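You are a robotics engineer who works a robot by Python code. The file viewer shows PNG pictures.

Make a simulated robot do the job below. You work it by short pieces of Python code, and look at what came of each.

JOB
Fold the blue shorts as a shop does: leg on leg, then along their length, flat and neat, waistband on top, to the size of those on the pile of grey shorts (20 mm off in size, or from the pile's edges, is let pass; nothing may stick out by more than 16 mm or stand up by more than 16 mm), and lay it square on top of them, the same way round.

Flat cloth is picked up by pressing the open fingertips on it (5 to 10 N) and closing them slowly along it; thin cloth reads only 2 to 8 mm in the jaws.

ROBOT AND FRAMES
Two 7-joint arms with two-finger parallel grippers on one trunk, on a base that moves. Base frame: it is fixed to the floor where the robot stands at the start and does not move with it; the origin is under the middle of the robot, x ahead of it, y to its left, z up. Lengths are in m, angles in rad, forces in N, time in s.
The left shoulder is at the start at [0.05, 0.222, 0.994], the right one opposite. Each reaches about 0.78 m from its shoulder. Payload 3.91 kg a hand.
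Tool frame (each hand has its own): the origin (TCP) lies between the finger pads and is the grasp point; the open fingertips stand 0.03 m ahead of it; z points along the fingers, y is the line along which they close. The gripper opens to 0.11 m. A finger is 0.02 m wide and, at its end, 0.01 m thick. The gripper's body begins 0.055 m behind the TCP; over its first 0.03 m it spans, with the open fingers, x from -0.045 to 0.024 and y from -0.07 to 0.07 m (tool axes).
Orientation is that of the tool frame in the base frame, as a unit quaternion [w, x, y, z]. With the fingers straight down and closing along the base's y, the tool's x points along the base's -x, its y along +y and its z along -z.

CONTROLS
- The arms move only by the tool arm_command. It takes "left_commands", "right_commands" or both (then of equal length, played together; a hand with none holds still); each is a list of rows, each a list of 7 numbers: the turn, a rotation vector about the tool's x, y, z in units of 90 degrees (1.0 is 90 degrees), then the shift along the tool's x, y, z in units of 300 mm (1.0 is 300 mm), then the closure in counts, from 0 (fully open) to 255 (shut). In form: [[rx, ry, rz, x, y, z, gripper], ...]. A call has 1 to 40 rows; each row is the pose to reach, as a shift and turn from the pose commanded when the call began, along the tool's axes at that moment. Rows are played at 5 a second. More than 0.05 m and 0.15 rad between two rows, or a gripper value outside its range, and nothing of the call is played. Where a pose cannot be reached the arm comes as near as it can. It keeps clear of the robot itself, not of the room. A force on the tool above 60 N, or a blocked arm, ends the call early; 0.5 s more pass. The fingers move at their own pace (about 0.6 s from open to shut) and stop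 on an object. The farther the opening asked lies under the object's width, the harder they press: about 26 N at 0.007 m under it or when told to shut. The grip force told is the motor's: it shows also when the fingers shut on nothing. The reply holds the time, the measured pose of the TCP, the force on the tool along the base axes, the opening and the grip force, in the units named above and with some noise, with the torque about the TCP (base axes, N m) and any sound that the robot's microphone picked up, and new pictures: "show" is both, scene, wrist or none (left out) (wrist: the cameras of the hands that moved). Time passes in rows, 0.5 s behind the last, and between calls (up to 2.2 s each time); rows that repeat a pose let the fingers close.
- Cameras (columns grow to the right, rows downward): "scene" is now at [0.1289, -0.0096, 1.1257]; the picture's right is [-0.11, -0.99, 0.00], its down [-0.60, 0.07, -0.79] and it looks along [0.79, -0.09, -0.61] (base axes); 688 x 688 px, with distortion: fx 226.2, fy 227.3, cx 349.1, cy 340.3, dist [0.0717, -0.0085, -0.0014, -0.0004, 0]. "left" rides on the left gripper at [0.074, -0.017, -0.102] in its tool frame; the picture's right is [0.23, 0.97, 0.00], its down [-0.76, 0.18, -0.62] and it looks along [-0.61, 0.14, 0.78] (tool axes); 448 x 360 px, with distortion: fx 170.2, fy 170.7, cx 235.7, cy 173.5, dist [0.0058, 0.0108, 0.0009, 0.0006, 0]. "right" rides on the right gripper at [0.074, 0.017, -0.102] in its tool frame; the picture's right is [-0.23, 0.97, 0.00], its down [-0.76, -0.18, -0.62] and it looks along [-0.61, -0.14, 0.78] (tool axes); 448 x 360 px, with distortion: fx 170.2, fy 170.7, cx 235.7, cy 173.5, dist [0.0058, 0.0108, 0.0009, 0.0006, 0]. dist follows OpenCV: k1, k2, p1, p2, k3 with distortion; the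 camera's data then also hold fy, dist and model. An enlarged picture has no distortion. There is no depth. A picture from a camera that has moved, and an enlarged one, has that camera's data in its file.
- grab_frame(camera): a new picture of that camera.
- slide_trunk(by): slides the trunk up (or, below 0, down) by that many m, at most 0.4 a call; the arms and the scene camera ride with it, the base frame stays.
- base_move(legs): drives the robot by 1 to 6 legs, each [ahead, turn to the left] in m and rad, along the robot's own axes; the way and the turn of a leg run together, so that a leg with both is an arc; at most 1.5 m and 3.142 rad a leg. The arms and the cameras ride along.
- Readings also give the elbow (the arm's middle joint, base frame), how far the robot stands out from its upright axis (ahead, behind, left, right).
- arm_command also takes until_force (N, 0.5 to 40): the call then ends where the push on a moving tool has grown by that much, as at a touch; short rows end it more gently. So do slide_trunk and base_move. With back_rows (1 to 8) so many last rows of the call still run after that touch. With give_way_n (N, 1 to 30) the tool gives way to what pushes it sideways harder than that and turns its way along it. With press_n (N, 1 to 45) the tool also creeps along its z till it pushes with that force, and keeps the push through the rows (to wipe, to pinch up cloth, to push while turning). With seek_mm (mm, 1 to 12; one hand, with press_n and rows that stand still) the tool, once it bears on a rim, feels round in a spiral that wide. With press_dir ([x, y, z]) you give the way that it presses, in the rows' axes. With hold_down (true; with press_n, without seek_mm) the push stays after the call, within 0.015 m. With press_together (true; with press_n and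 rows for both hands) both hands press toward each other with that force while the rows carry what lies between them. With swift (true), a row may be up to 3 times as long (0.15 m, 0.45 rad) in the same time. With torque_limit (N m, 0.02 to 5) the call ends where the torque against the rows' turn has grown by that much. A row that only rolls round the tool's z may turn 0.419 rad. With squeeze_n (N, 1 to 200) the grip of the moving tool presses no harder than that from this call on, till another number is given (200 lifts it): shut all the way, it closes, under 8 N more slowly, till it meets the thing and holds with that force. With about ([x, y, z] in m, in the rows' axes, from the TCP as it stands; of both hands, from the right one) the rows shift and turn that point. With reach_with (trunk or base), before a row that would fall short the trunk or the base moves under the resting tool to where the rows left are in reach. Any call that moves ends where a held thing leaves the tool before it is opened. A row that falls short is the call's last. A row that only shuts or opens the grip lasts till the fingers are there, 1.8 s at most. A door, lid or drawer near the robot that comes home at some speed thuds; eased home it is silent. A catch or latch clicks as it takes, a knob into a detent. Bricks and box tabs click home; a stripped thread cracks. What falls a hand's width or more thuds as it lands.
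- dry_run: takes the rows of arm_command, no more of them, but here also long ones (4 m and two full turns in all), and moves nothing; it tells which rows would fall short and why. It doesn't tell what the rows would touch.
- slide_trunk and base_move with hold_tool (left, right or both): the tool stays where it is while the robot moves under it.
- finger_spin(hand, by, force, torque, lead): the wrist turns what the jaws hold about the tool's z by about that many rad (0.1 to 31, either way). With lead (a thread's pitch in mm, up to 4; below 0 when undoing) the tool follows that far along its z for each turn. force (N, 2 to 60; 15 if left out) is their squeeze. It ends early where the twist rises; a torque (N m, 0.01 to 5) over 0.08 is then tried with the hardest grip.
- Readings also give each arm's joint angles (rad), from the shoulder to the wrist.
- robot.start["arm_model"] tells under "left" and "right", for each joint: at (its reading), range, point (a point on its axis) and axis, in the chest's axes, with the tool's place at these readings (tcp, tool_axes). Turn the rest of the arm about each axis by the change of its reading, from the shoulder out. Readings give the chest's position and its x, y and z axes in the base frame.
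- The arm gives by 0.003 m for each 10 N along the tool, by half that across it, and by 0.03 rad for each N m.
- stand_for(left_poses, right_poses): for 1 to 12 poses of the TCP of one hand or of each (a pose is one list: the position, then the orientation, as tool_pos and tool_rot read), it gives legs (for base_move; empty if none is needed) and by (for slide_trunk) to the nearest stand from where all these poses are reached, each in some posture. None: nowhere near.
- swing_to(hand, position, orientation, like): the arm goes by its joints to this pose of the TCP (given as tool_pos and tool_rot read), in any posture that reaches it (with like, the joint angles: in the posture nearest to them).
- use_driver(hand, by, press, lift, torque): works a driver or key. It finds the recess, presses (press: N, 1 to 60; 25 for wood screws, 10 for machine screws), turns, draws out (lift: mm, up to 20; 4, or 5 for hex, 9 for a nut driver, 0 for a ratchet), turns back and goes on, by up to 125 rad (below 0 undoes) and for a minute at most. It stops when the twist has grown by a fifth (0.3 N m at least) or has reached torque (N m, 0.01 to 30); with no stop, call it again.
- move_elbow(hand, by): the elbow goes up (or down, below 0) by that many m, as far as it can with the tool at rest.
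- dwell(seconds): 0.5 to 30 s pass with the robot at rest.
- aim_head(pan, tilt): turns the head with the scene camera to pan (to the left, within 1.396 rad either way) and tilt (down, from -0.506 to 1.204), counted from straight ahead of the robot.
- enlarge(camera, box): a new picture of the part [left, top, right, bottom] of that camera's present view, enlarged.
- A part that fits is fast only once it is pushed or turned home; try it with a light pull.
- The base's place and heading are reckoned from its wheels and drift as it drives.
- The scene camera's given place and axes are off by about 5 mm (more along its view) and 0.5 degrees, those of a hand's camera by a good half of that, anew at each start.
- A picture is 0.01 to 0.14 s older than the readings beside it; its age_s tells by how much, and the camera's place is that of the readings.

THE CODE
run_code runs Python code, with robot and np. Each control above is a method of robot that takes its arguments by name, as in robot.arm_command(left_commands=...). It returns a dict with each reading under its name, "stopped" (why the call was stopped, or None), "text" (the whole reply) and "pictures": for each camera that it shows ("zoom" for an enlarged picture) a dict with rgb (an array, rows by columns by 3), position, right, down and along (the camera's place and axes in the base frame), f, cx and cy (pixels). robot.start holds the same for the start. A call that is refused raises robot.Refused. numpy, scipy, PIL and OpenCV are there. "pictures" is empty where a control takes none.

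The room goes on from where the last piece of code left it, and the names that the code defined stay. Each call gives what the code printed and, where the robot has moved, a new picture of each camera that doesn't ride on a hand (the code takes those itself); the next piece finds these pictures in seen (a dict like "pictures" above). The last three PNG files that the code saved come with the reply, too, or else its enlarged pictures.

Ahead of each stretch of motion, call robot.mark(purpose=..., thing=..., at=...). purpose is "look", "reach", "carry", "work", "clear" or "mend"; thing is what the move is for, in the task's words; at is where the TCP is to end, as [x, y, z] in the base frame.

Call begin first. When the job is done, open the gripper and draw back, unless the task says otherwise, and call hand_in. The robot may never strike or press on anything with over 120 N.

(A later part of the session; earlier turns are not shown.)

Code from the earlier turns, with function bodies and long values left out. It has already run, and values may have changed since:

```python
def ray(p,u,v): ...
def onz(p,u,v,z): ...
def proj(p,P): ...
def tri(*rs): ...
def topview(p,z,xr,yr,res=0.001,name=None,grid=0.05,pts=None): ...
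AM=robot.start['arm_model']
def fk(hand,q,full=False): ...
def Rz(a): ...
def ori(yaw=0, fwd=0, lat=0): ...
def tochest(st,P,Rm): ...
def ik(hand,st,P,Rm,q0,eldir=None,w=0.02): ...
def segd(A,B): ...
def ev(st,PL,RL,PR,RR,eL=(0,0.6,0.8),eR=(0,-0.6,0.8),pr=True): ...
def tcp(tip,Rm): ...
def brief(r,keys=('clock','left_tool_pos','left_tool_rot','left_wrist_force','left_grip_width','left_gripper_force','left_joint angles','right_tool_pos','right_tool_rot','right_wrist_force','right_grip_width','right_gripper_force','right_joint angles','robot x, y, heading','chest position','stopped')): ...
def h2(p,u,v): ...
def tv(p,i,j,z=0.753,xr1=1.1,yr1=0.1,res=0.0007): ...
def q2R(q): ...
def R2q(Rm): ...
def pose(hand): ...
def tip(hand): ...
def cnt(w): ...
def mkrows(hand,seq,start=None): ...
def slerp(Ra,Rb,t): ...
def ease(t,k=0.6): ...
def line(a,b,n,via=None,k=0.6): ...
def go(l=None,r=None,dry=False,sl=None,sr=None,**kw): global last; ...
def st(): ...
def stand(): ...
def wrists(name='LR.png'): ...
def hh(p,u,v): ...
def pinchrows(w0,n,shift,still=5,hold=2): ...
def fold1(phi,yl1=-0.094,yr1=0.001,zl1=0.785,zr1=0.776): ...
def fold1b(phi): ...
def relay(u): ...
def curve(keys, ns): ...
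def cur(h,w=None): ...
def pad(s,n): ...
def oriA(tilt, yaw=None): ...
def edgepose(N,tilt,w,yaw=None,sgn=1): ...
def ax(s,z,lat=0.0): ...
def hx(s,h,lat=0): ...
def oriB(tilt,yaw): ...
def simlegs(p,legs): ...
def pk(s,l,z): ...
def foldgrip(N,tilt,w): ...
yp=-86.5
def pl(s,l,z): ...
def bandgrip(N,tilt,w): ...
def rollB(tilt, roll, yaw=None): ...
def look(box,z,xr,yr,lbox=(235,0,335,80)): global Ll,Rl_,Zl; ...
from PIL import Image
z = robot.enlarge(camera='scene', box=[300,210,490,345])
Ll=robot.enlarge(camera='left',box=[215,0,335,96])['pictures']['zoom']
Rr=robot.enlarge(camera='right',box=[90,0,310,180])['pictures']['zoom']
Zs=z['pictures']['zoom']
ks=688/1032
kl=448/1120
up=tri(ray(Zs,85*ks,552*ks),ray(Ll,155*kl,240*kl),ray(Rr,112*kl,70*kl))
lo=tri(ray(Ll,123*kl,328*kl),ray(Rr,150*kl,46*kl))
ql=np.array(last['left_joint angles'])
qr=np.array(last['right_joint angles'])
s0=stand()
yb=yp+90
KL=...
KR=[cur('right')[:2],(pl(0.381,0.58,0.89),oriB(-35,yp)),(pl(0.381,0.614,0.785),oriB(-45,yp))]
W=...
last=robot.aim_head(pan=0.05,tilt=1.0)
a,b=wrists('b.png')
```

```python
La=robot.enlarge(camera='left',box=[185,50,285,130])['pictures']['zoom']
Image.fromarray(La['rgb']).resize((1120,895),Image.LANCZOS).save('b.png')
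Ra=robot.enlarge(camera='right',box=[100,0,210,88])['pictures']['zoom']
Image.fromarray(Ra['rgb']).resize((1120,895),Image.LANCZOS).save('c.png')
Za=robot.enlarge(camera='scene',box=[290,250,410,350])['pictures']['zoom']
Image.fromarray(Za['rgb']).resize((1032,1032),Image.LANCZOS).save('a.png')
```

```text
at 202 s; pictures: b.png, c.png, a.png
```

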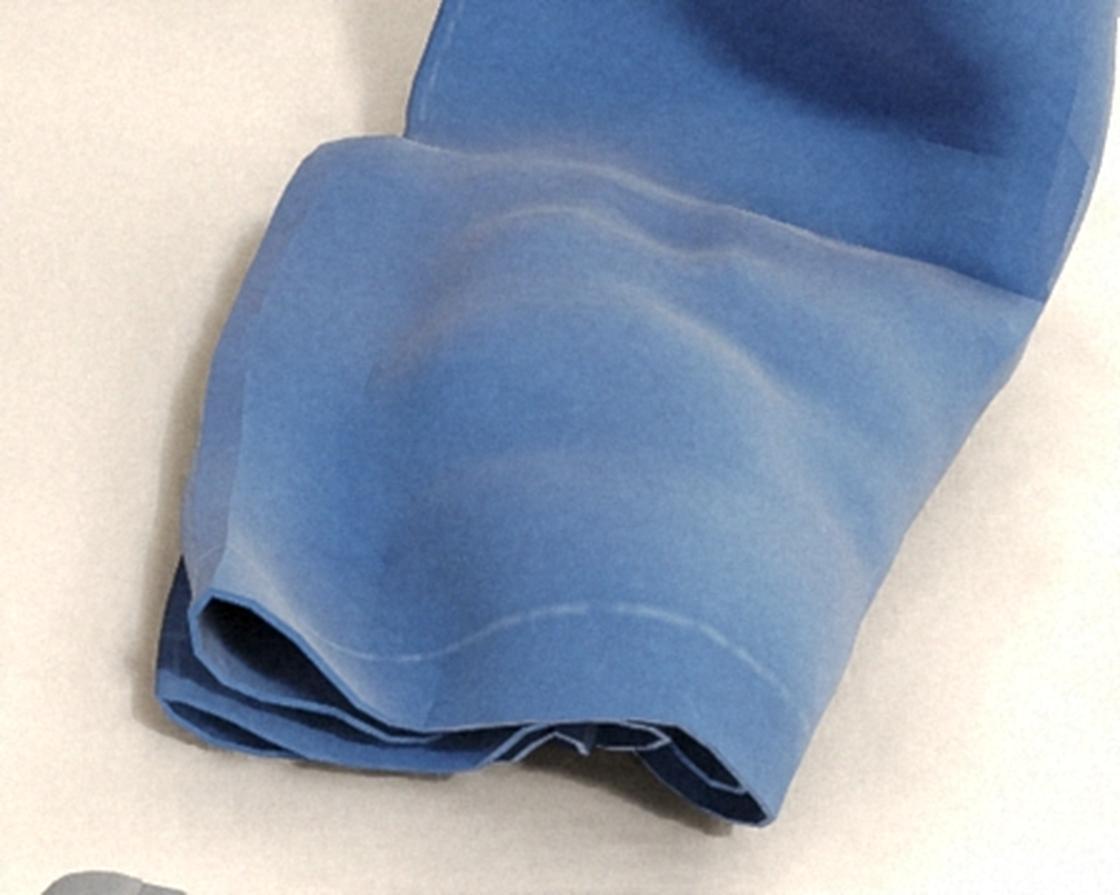

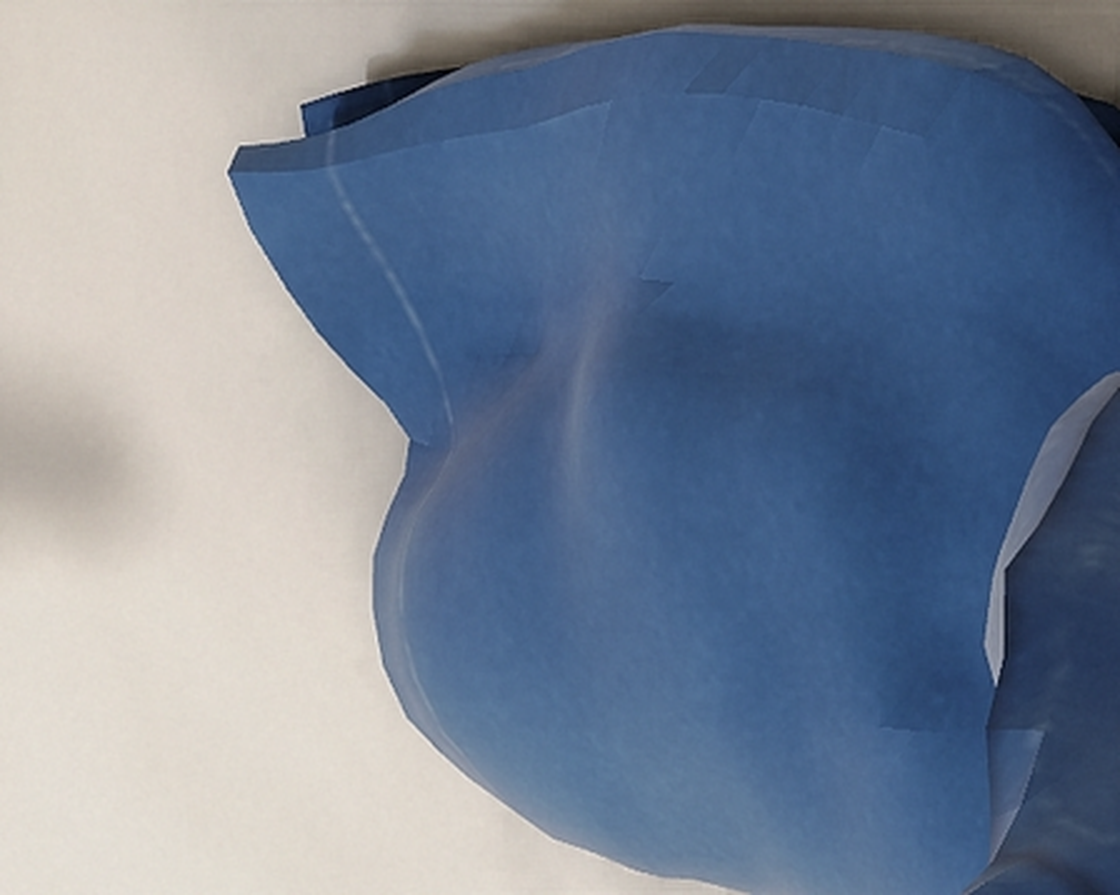

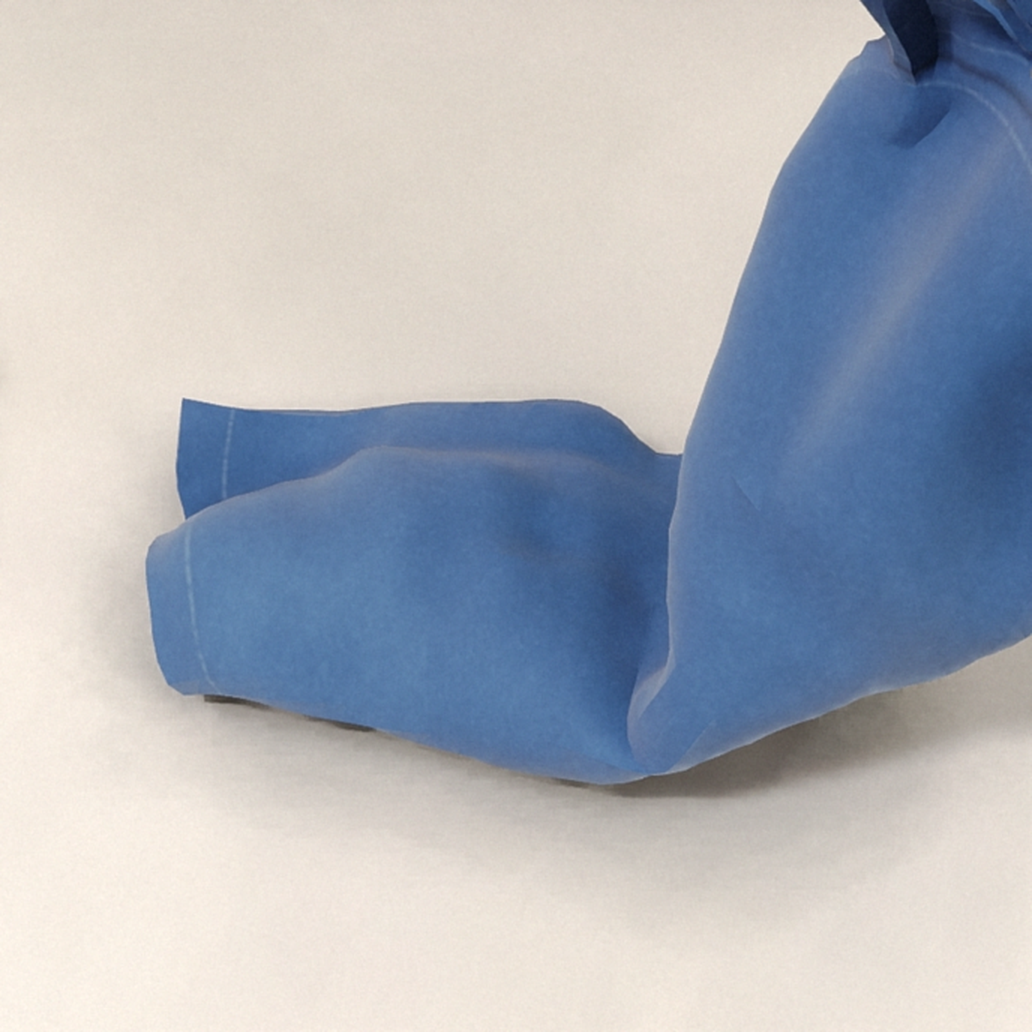

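```python
up=tri(ray(Za,183*ks,399*ks),ray(La,213*kl,592*kl),ray(Ra,229*kl,172*kl));print('upper',up)
lo=tri(ray(La,156*kl,695*kl),ray(Ra,301*kl,105*kl));print('lower',lo)
print('valley',tri(ray(La,420*kl,730*kl),ray(Ra,411*kl,441*kl)))
print('valley stitch',tri(ray(La,420*kl,660*kl),ray(Ra,452*kl,420*kl)))
def edgeL(N,tilt,w,yaw=0):
    # N: inner edge of the pressing (near) finger's tip; the other finger lies farther along yaw
    Rm=oriA(tilt,yaw);d=np.array([np.cos(np.radians(yaw)),np.sin(np.radians(yaw)),0])
    yv=Rm[:,1]*np.sign(Rm[:,1]@d)
    return (np.array(N)+yv*max(w,0.006)/2,Rm,w)
N=np.array([0.742,-0.198,0.7665])
k1=edgeL(N+[0,0.004,0.045],-8,0.05);k2=edgeL(N+[0,0,0.012],-8,0.05)
print(k1[0],k1[1].round(2))
seq=curve([cur('left'),(np.array([0.758,-0.15,0.85]),slerp(pose('left')[1],k1[1],0.7),0.052),k1],[6,4])
go(l=seq,dry=True)
```

```text
upper (array([ 0.7631, -0.1935,  0.7862]), [0.0013, 0.0011, 0.0017])
lower (array([ 0.7701, -0.1949,  0.7651]), [0.0014, 0.0014])
valley (array([ 0.731 , -0.192 ,  0.7685]), [0.0012, 0.0012])
valley stitch (array([ 0.7319, -0.2032,  0.7716]), [0.0008, 0.0008])
[ 0.7668 -0.194   0.808 ] [[-0.   -0.99 -0.14]
 [-1.    0.    0.  ]
 [ 0.    0.14 -0.99]]
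every row is in reach
at 202 s; pictures: scene
```

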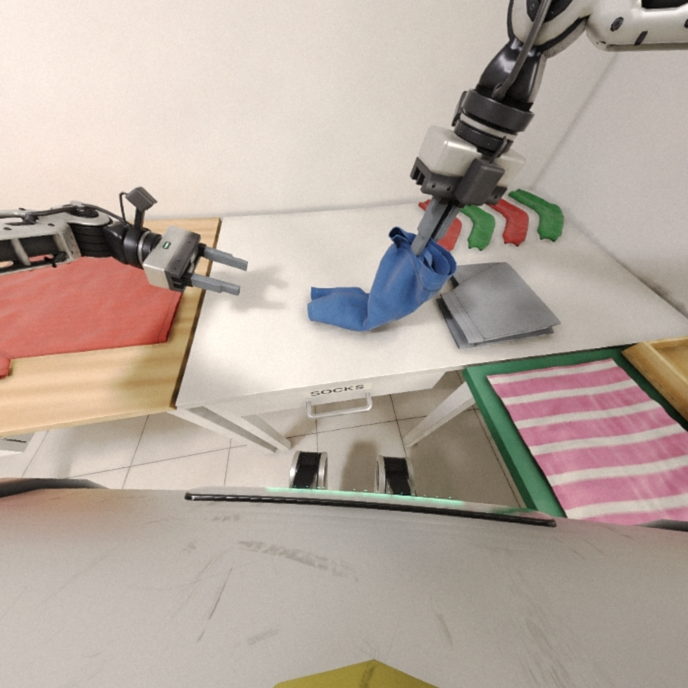

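```python
N=np.array([0.738,-0.212,0.7665])
k1=edgeL(N+[0,0.002,0.038],-8,0.05)
seq=curve([cur('left'),(np.array([0.756,-0.165,0.85]),slerp(pose('left')[1],k1[1],0.7),0.052),k1],[6,4])
robot.mark(purpose='mend',thing='blue shorts: outer hem corner',at=list(tcp(*edgeL(N,-8,0.05)[:2])))
o=go(l=seq);st()
La=robot.enlarge(camera='left',box=[130,60,330,220])['pictures']['zoom']
Image.fromarray(La['rgb']).resize((1120,895),Image.LANCZOS).save('b.png')
Ra=robot.enlarge(camera='right',box=[100,0,210,88])['pictures']['zoom']
Image.fromarray(Ra['rgb']).resize((1120,895),Image.LANCZOS).save('c.png')
```

```text
left tip [ 0.7617 -0.2099  0.8007] F [-1.4, -0.9, -0.1] w 0.0508 gf 0.1 q [1.777, 0.232, -2.185, 1.152, -1.004, 1.244, -0.658] el [0.624, -0.002, 1.126]
right tip [ 0.6482 -0.3802  0.9488] F [-0.5, 1.5, -0.9] w 0.007 gf 14.1 q [1.979, 0.602, -1.845, 1.67, -1.04, 1.361, 0.724] el [0.446, -0.63, 1.174]
t 204.4 base [0.2405, -0.2043, -0.194] chest [0.2372, -0.2062, 1.0772] stopped None
at 204 s; pictures: scene, b.png, c.png
```

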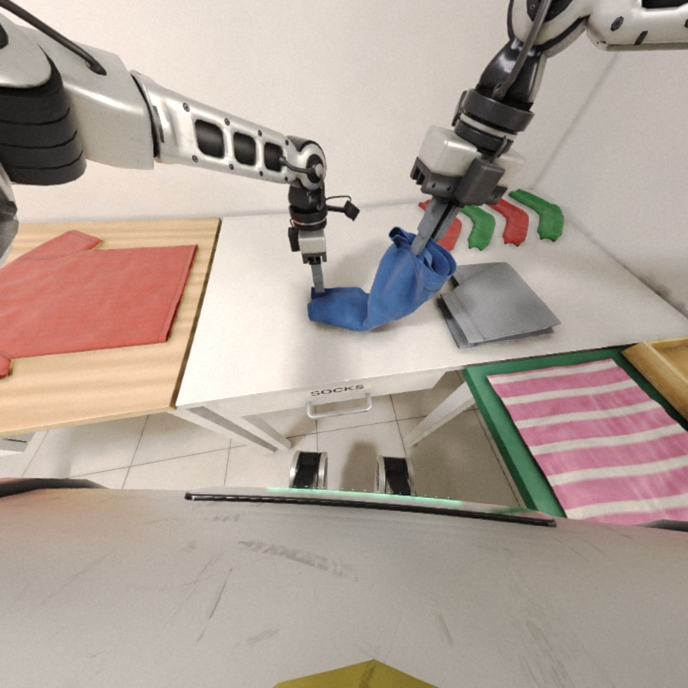

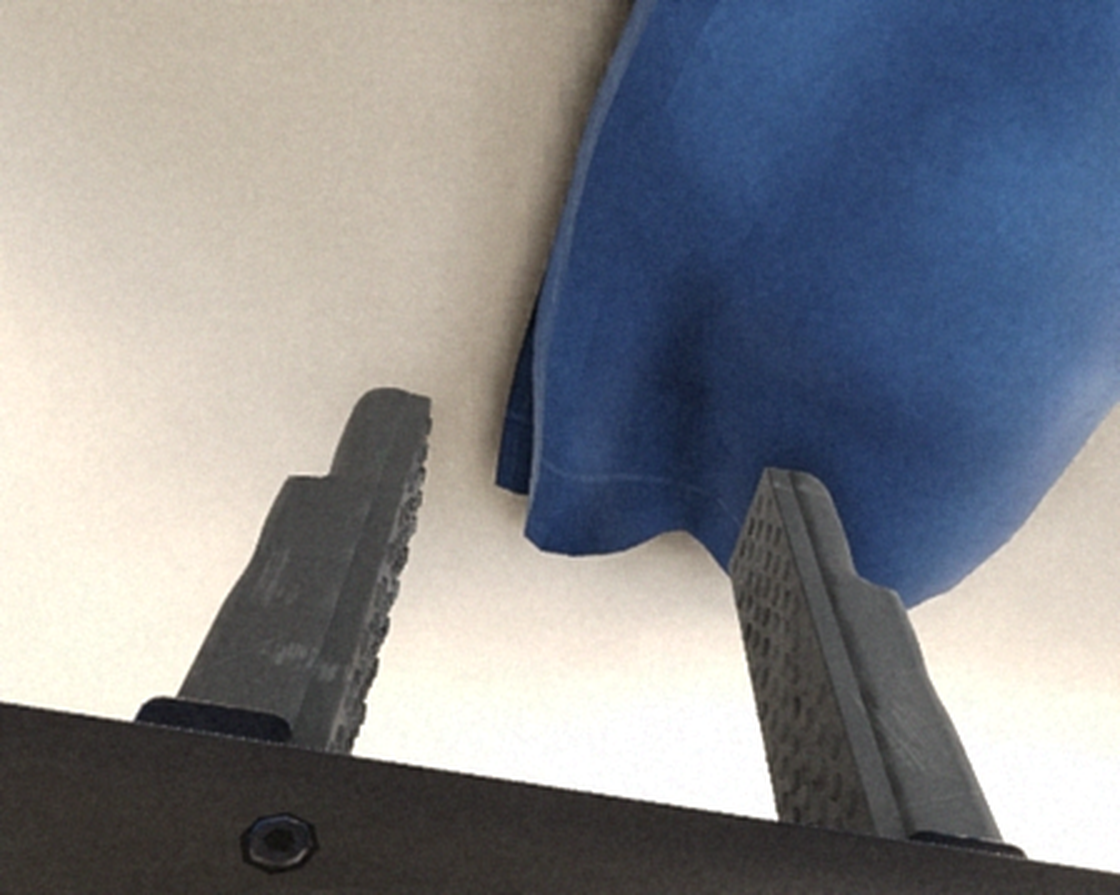

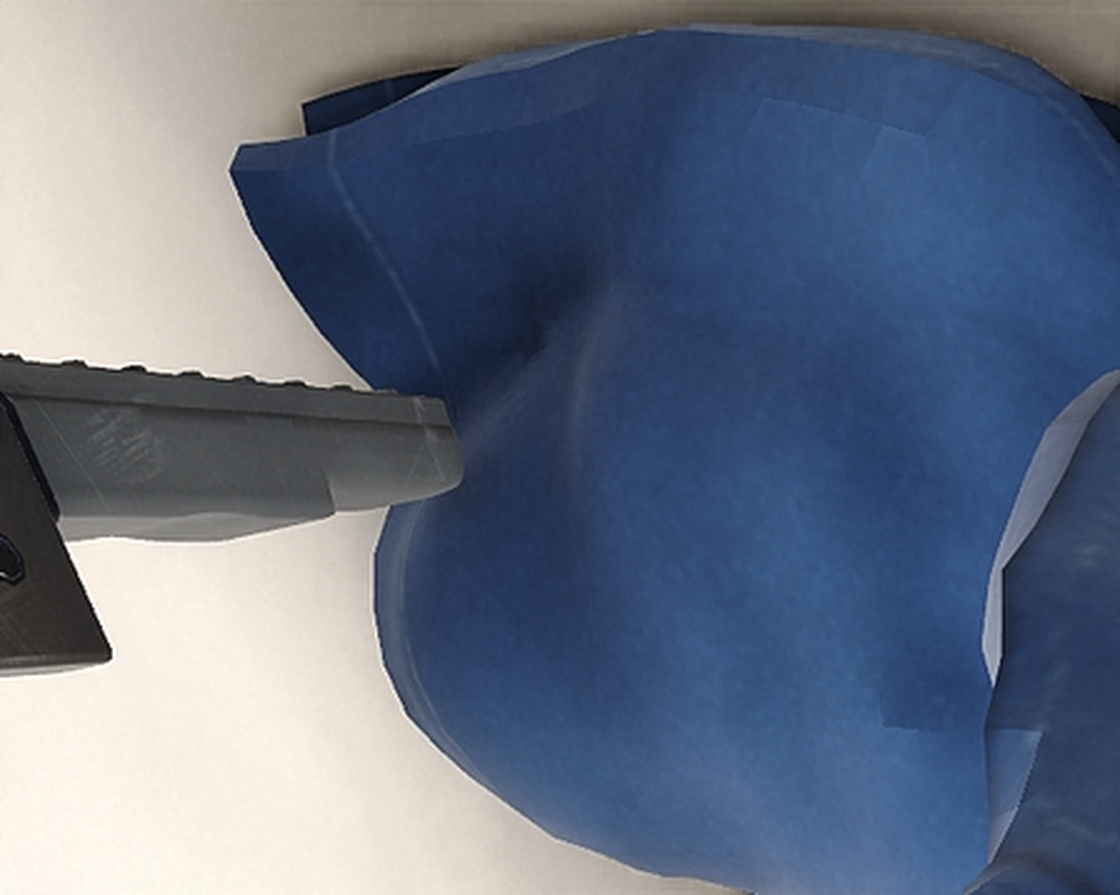

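```python
robot.mark(purpose='mend',thing='blue shorts: pinch both legs at the outer hem corner',at=list(tcp(*edgeL(N,-18,0.008)[:2])))
k2=edgeL(N+[0,0,0.008],-8,0.05);k3=edgeL(N+[0,0,-0.004],-8,0.05)
o=go(l=curve([cur('left',0.05),k2],[2]))
o=go(l=curve([cur('left',0.05),k3],[4]),until_force=6);st()
La=robot.enlarge(camera='left',box=[130,60,330,220])['pictures']['zoom']
Image.fromarray(La['rgb']).resize((1120,895),Image.LANCZOS).save('b.png')
Ra=robot.enlarge(camera='right',box=[100,0,210,88])['pictures']['zoom']
Image.fromarray(Ra['rgb']).resize((1120,895),Image.LANCZOS).save('c.png')
```

```text
left tip [ 0.7635 -0.2123  0.7649] F [0.2, 0.3, 0.4] w 0.0508 gf 0.3 q [1.696, 0.209, -2.194, 1.1, -1.031, 1.197, -0.674] el [0.626, -0.01, 1.102]
right tip [ 0.648  -0.3804  0.9486] F [-0.2, 1.0, -2.1] w 0.007 gf 14.0 q [1.979, 0.602, -1.845, 1.67, -1.038, 1.361, 0.724] el [0.446, -0.63, 1.174]
t 206.6 base [0.2405, -0.2043, -0.194] chest [0.2372, -0.2063, 1.077] stopped stopped in row 4 (left hand): the force on the tool changed by as much as was asked; the commanded pose now lies on the row's line, as far along as the tool got
at 207 s; pictures: scene, b.png, c.png
```

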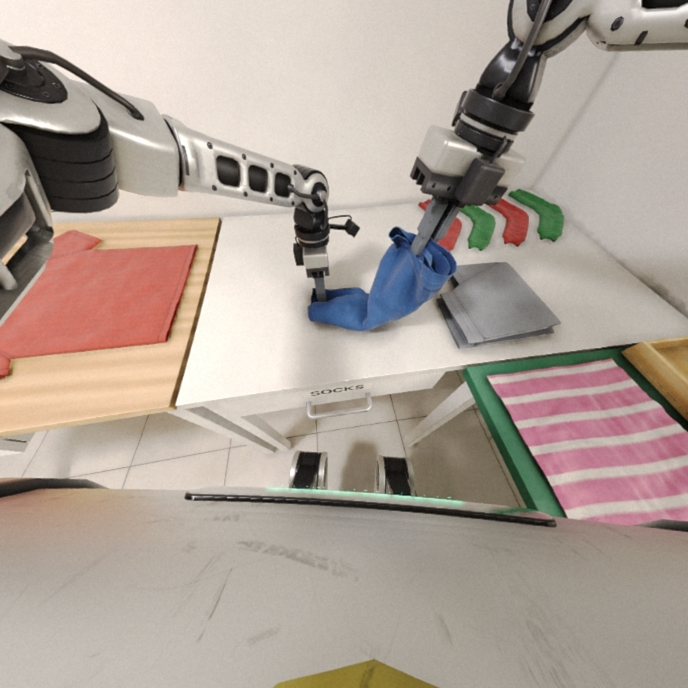

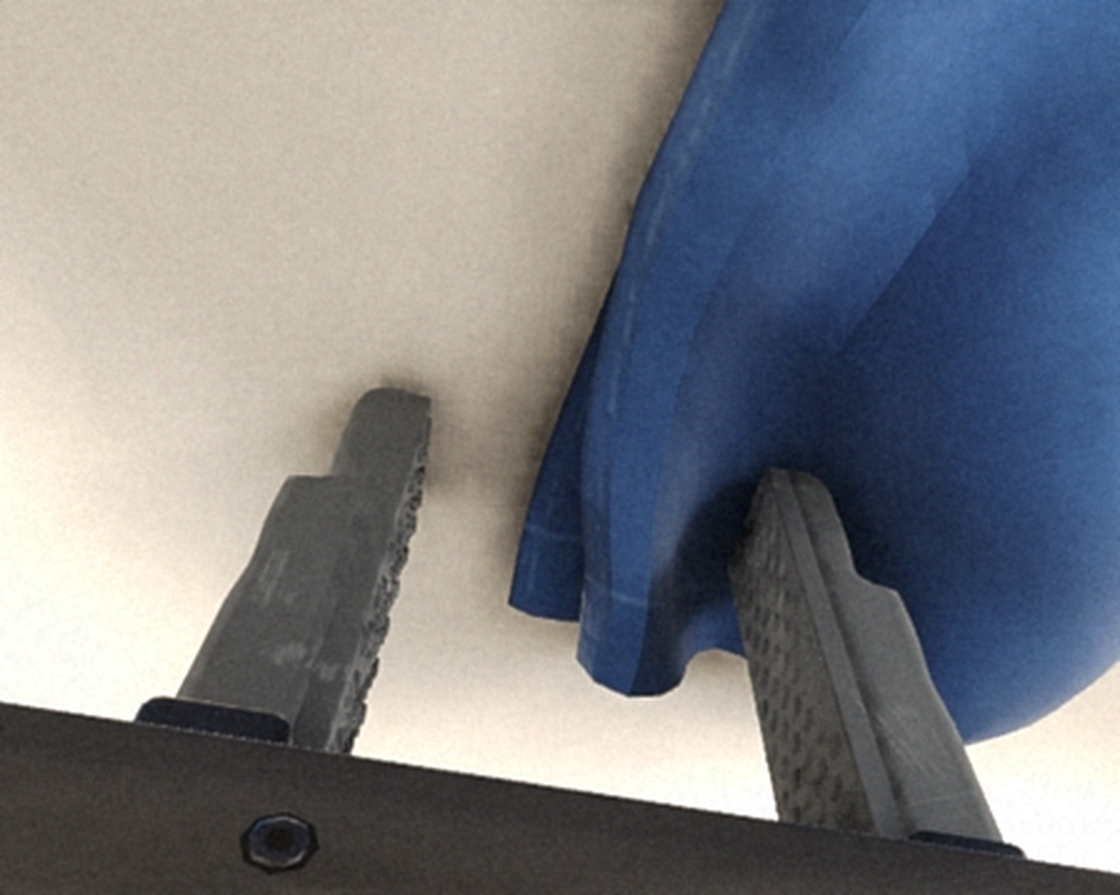

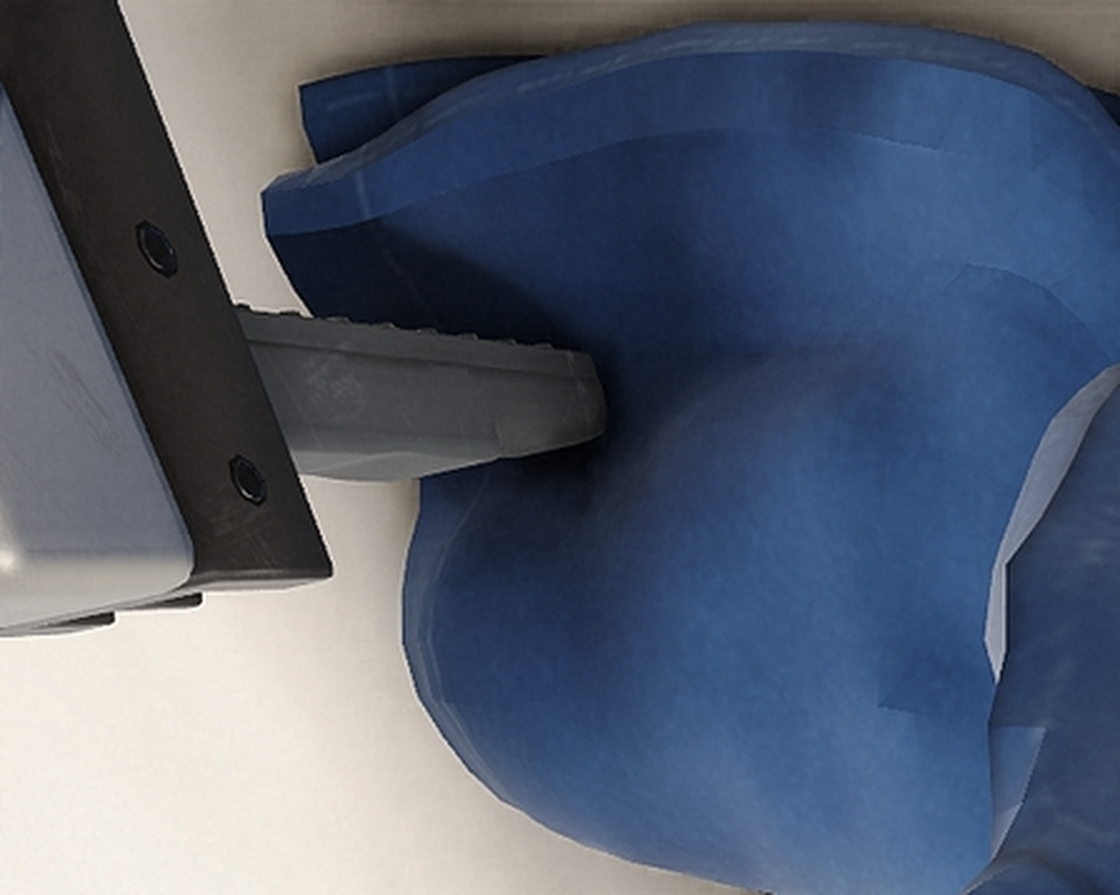

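```python
Rm=pose('left')[1];t=tip('left');N=t-np.array([np.cos(np.radians(8)),0,-np.sin(np.radians(8))])*0.0254;print(N)
N[2]-=0.001
ws=[0.044,0.037,0.03,0.023,0.016,0.010,0.004,0.0,0.0];ts=[-8,-9,-11,-13,-15,-17,-18,-18,-18]
seq=[]
for w,tt in zip(ws,ts):
    a=edgeL(N,tt,max(w,0.008));seq.append((tcp(a[0],a[1]),a[1],w))
o=go(l=seq,press_n=6);st()
La=robot.enlarge(camera='left',box=[130,60,330,220])['pictures']['zoom']
Image.fromarray(La['rgb']).resize((1120,895),Image.LANCZOS).save('b.png')
Ra=robot.enlarge(camera='right',box=[100,0,210,88])['pictures']['zoom']
Image.fromarray(Ra['rgb']).resize((1120,895),Image.LANCZOS).save('c.png')
```

```text
[ 0.7384 -0.2123  0.7684]
left tip [ 0.7425 -0.2118  0.7644] F [4.4, -0.3, 3.8] w 0.0087 gf 18.0 q [1.634, 0.185, -2.149, 0.977, -0.934, 1.356, -0.756] el [0.627, -0.018, 1.085]
right tip [ 0.6481 -0.3804  0.9487] F [-0.2, 1.2, -2.1] w 0.007 gf 14.4 q [1.979, 0.602, -1.845, 1.67, -1.038, 1.361, 0.724] el [0.446, -0.63, 1.174]
t 208.7 base [0.2405, -0.2043, -0.194] chest [0.2372, -0.2063, 1.0771] stopped None
at 209 s; pictures: scene, b.png, c.png
```

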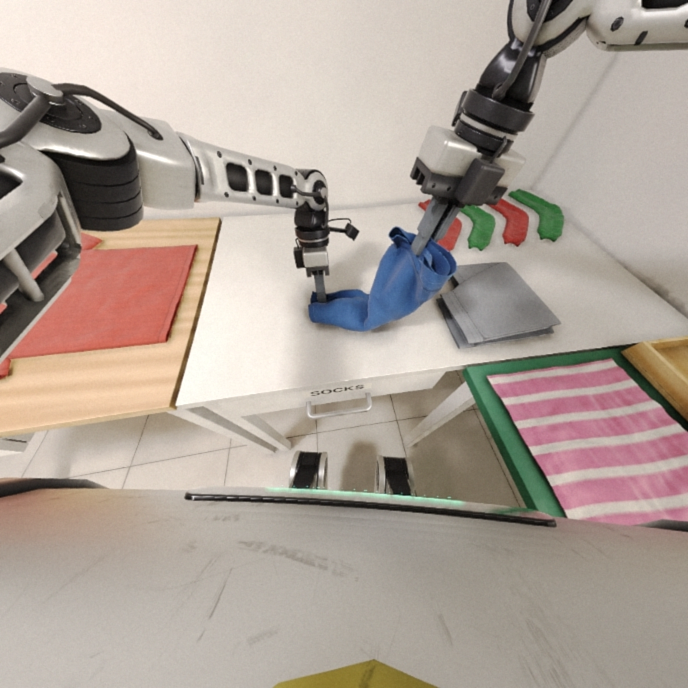

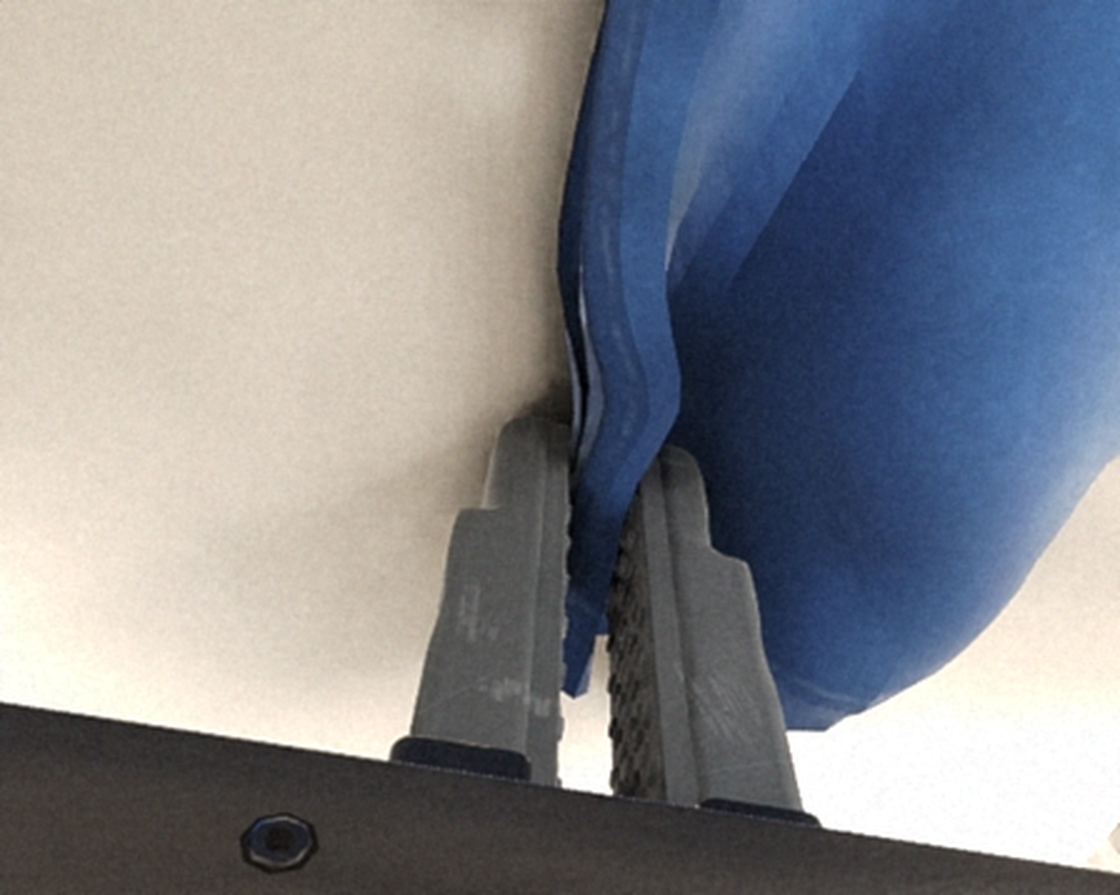

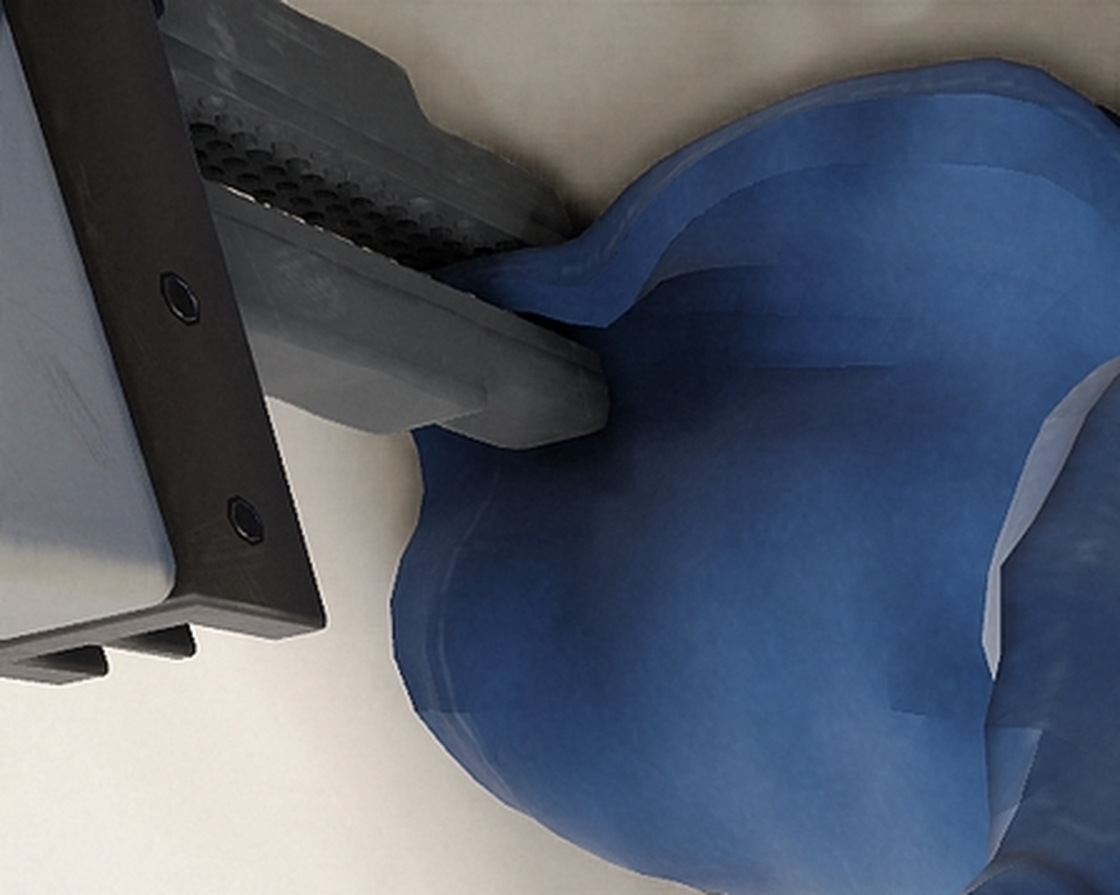

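```python
RLh=oriA(-8,-5)
L1=np.array([0.625,-0.065,0.975]);R1=np.array([0.615,-0.365,0.905])
sl=curve([cur('left',0),(np.array([0.715,-0.18,0.85]),oriA(-14,-2),0),(L1,RLh,0)],[5,8])
sr=curve([cur('right',0),(R1,oriB(-45,yp),0)],[13])
print([round(float(np.linalg.norm(a[0]+0.03*a[1][:,2]-b[0]-0.03*b[1][:,2])),3) for a,b in zip(sl,sr)])
o=go(l=sl,r=sr,dry=True)
if 'every row' in o['text']:
    robot.mark(purpose='mend',thing='blue shorts: hang them between both hands to unroll the legs',at=list(tcp(L1,RLh)))
    o=go(l=sl,r=sr);st()
    a,b=wrists('b.png')
    Za=robot.enlarge(camera='scene',box=[170,160,500,430])['pictures']['zoom']
    Image.fromarray(Za['rgb']).resize((1032,1032),Image.LANCZOS).save('a.png')
```

```text
[0.254, 0.244, 0.235, 0.229, 0.226, 0.225, 0.227, 0.233, 0.242, 0.255, 0.27, 0.288, 0.308]
every row is in reach
left tip [ 0.6241 -0.064   0.9714] F [-1.3, -1.1, -2.1] w 0.0043 gf 7.7 q [2.37, 0.878, -2.152, 1.997, -0.977, 1.52, -0.536] el [0.518, 0.187, 1.214]
right tip [ 0.6148 -0.3651  0.9052] F [1.9, 3.0, -1.3] w 0.007 gf 13.5 q [1.649, 0.915, -1.726, 1.822, -0.836, 1.049, 0.41] el [0.393, -0.692, 1.089]
t 211.8 base [0.2405, -0.2044, -0.194] chest [0.2374, -0.2065, 1.0766] stopped None
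at 213 s; pictures: scene, b.png, a.png
```

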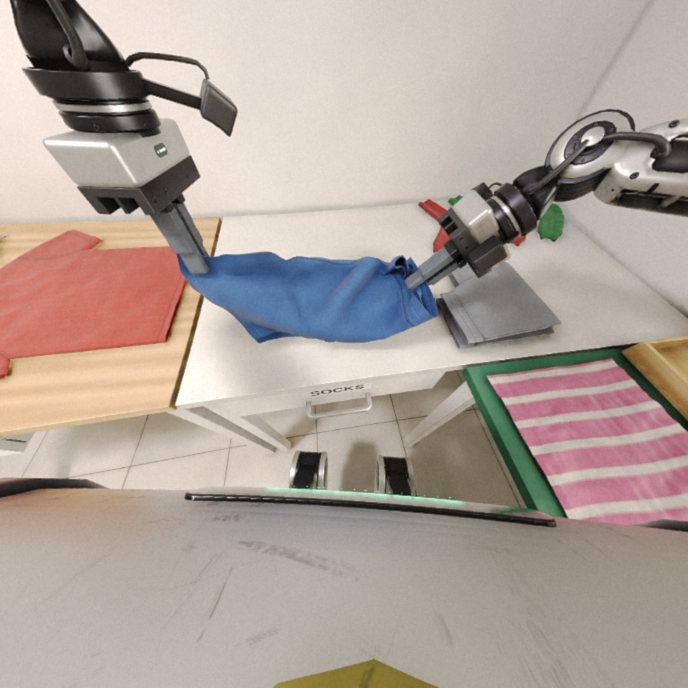

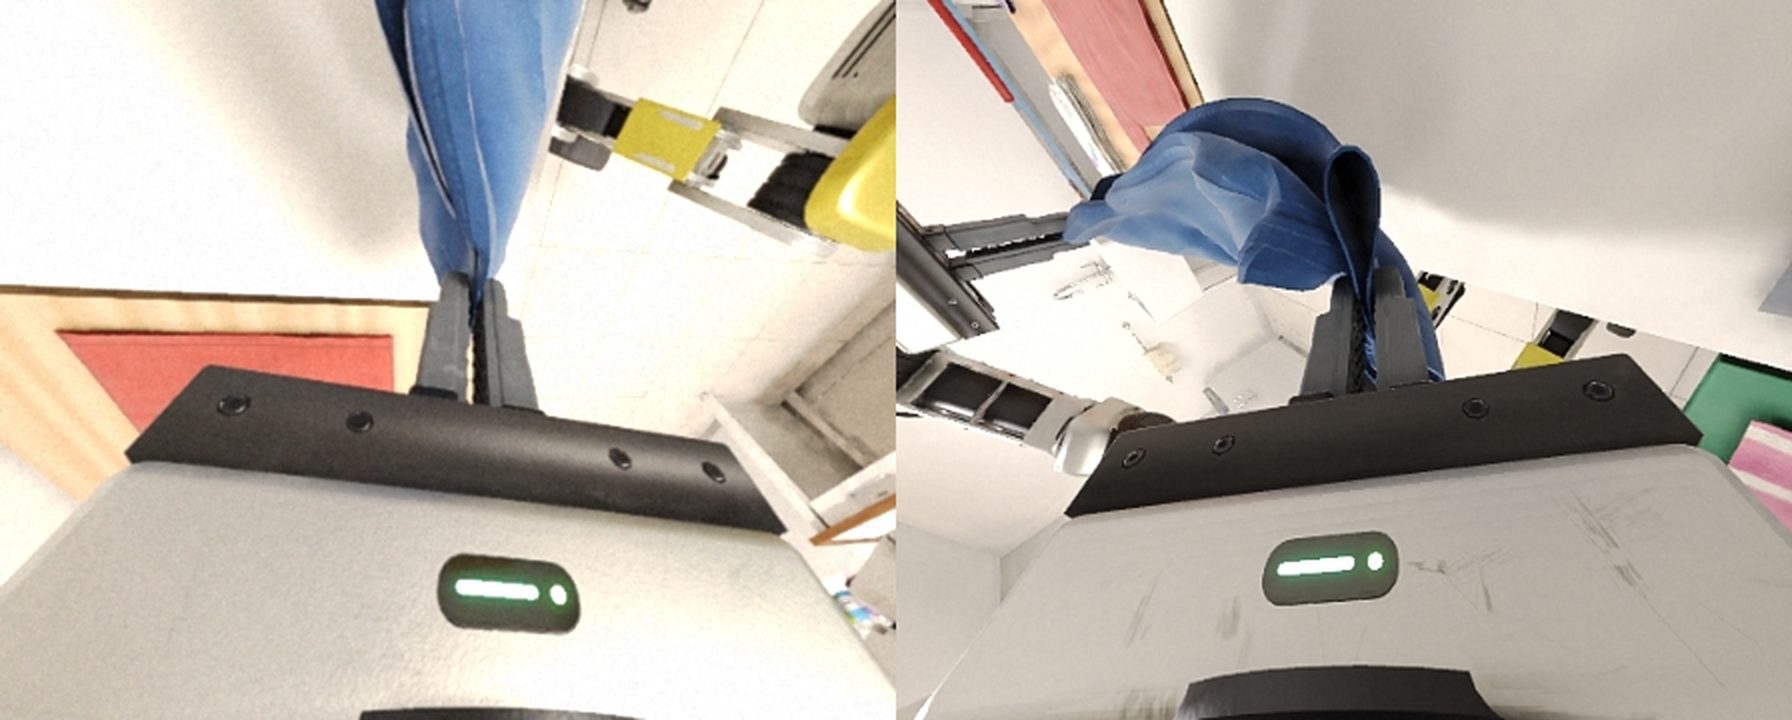

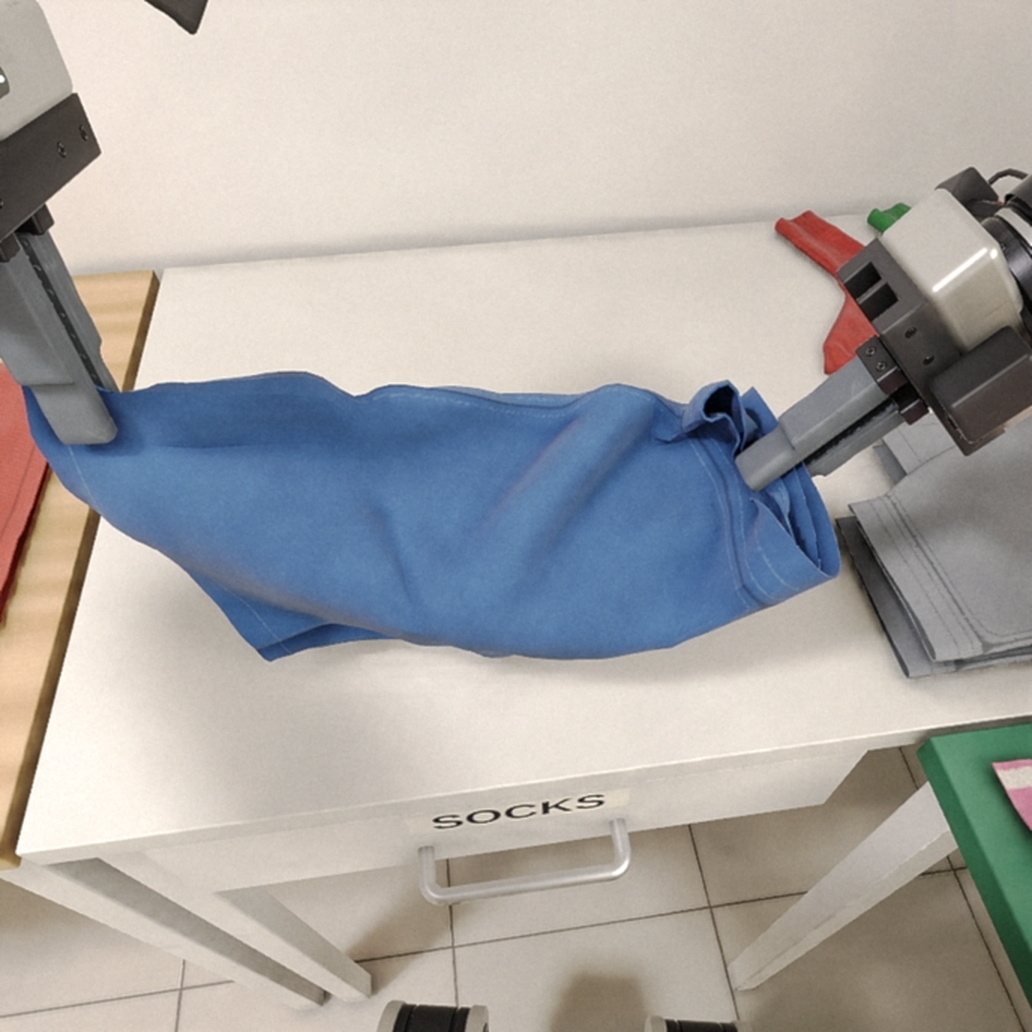

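```python
Za=robot.enlarge(camera='scene',box=[190,250,360,380])['pictures']['zoom']
Image.fromarray(Za['rgb']).resize((1032,1032),Image.LANCZOS).save('a.png')
La=robot.enlarge(camera='left',box=[130,0,330,160])['pictures']['zoom']
Image.fromarray(La['rgb']).resize((1120,895),Image.LANCZOS).save('b.png')
Ra=robot.enlarge(camera='right',box=[70,30,290,206])['pictures']['zoom']
Image.fromarray(Ra['rgb']).resize((1120,895),Image.LANCZOS).save('c.png')
```

```text
at 213 s; pictures: a.png, b.png, c.png
```

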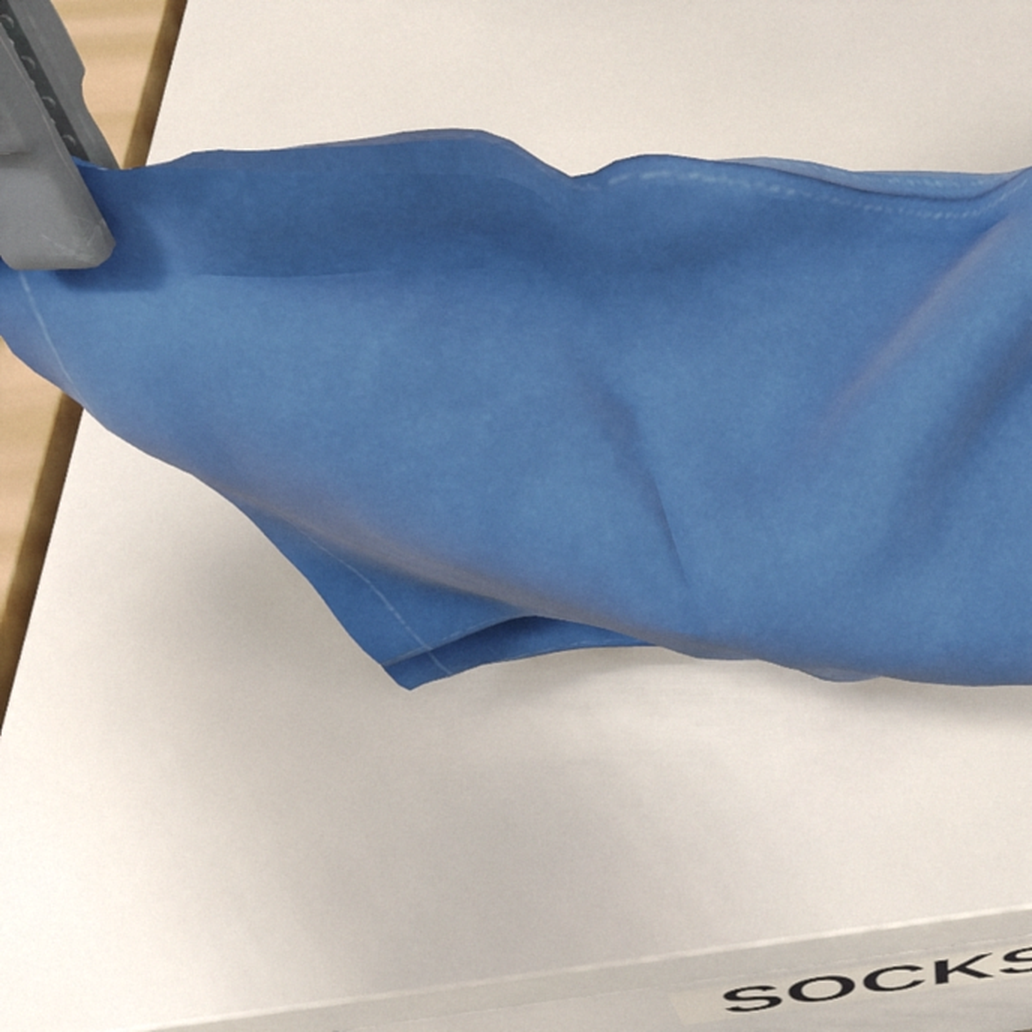

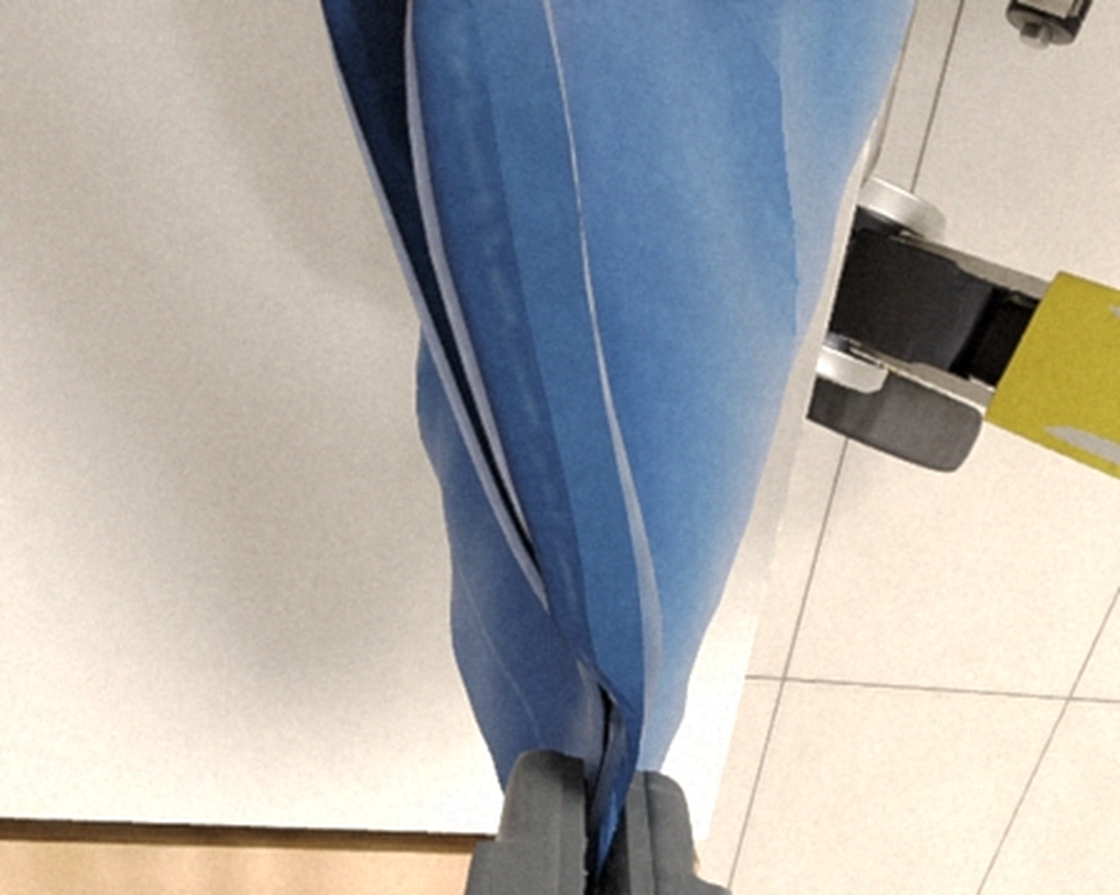

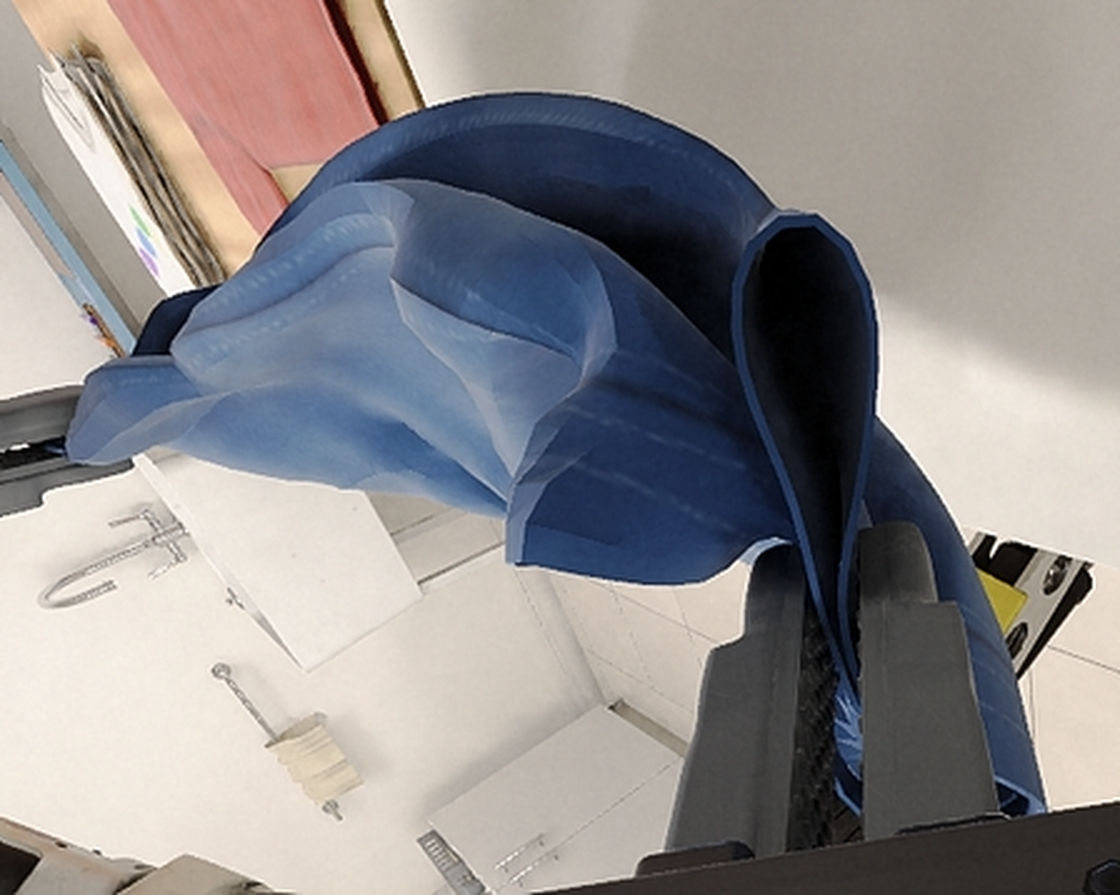

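```python
print('inner hem corner',tri(ray(Za,410*ks,688*ks),ray(La,417*kl,410*kl)),tri(ray(Za,410*ks,688*ks),ray(La,420*kl,345*kl)))
Zp=robot.enlarge(camera='scene',box=[425,240,575,370])['pictures']['zoom']
Image.fromarray(Zp['rgb']).resize((1032,1032),Image.LANCZOS).save('a.png')
topview(Zp,0.778,(0.50,0.84),(-0.76,-0.44),res=0.0004,grid=0.02,name='top1.png')
S=robot.grab_frame(camera='scene')['pictures']['scene']
topview(S,0.758,(0.42,1.0),(-0.6,0.15),res=0.0008,grid=0.05,name='top2.png');
```

```text
inner hem corner (array([ 0.6498, -0.0699,  0.7399]), [0.0069, 0.0069]) (array([ 0.6461, -0.0814,  0.7493]), [0.0153, 0.0153])
at 213 s; pictures: a.png, top1.png, top2.png
```

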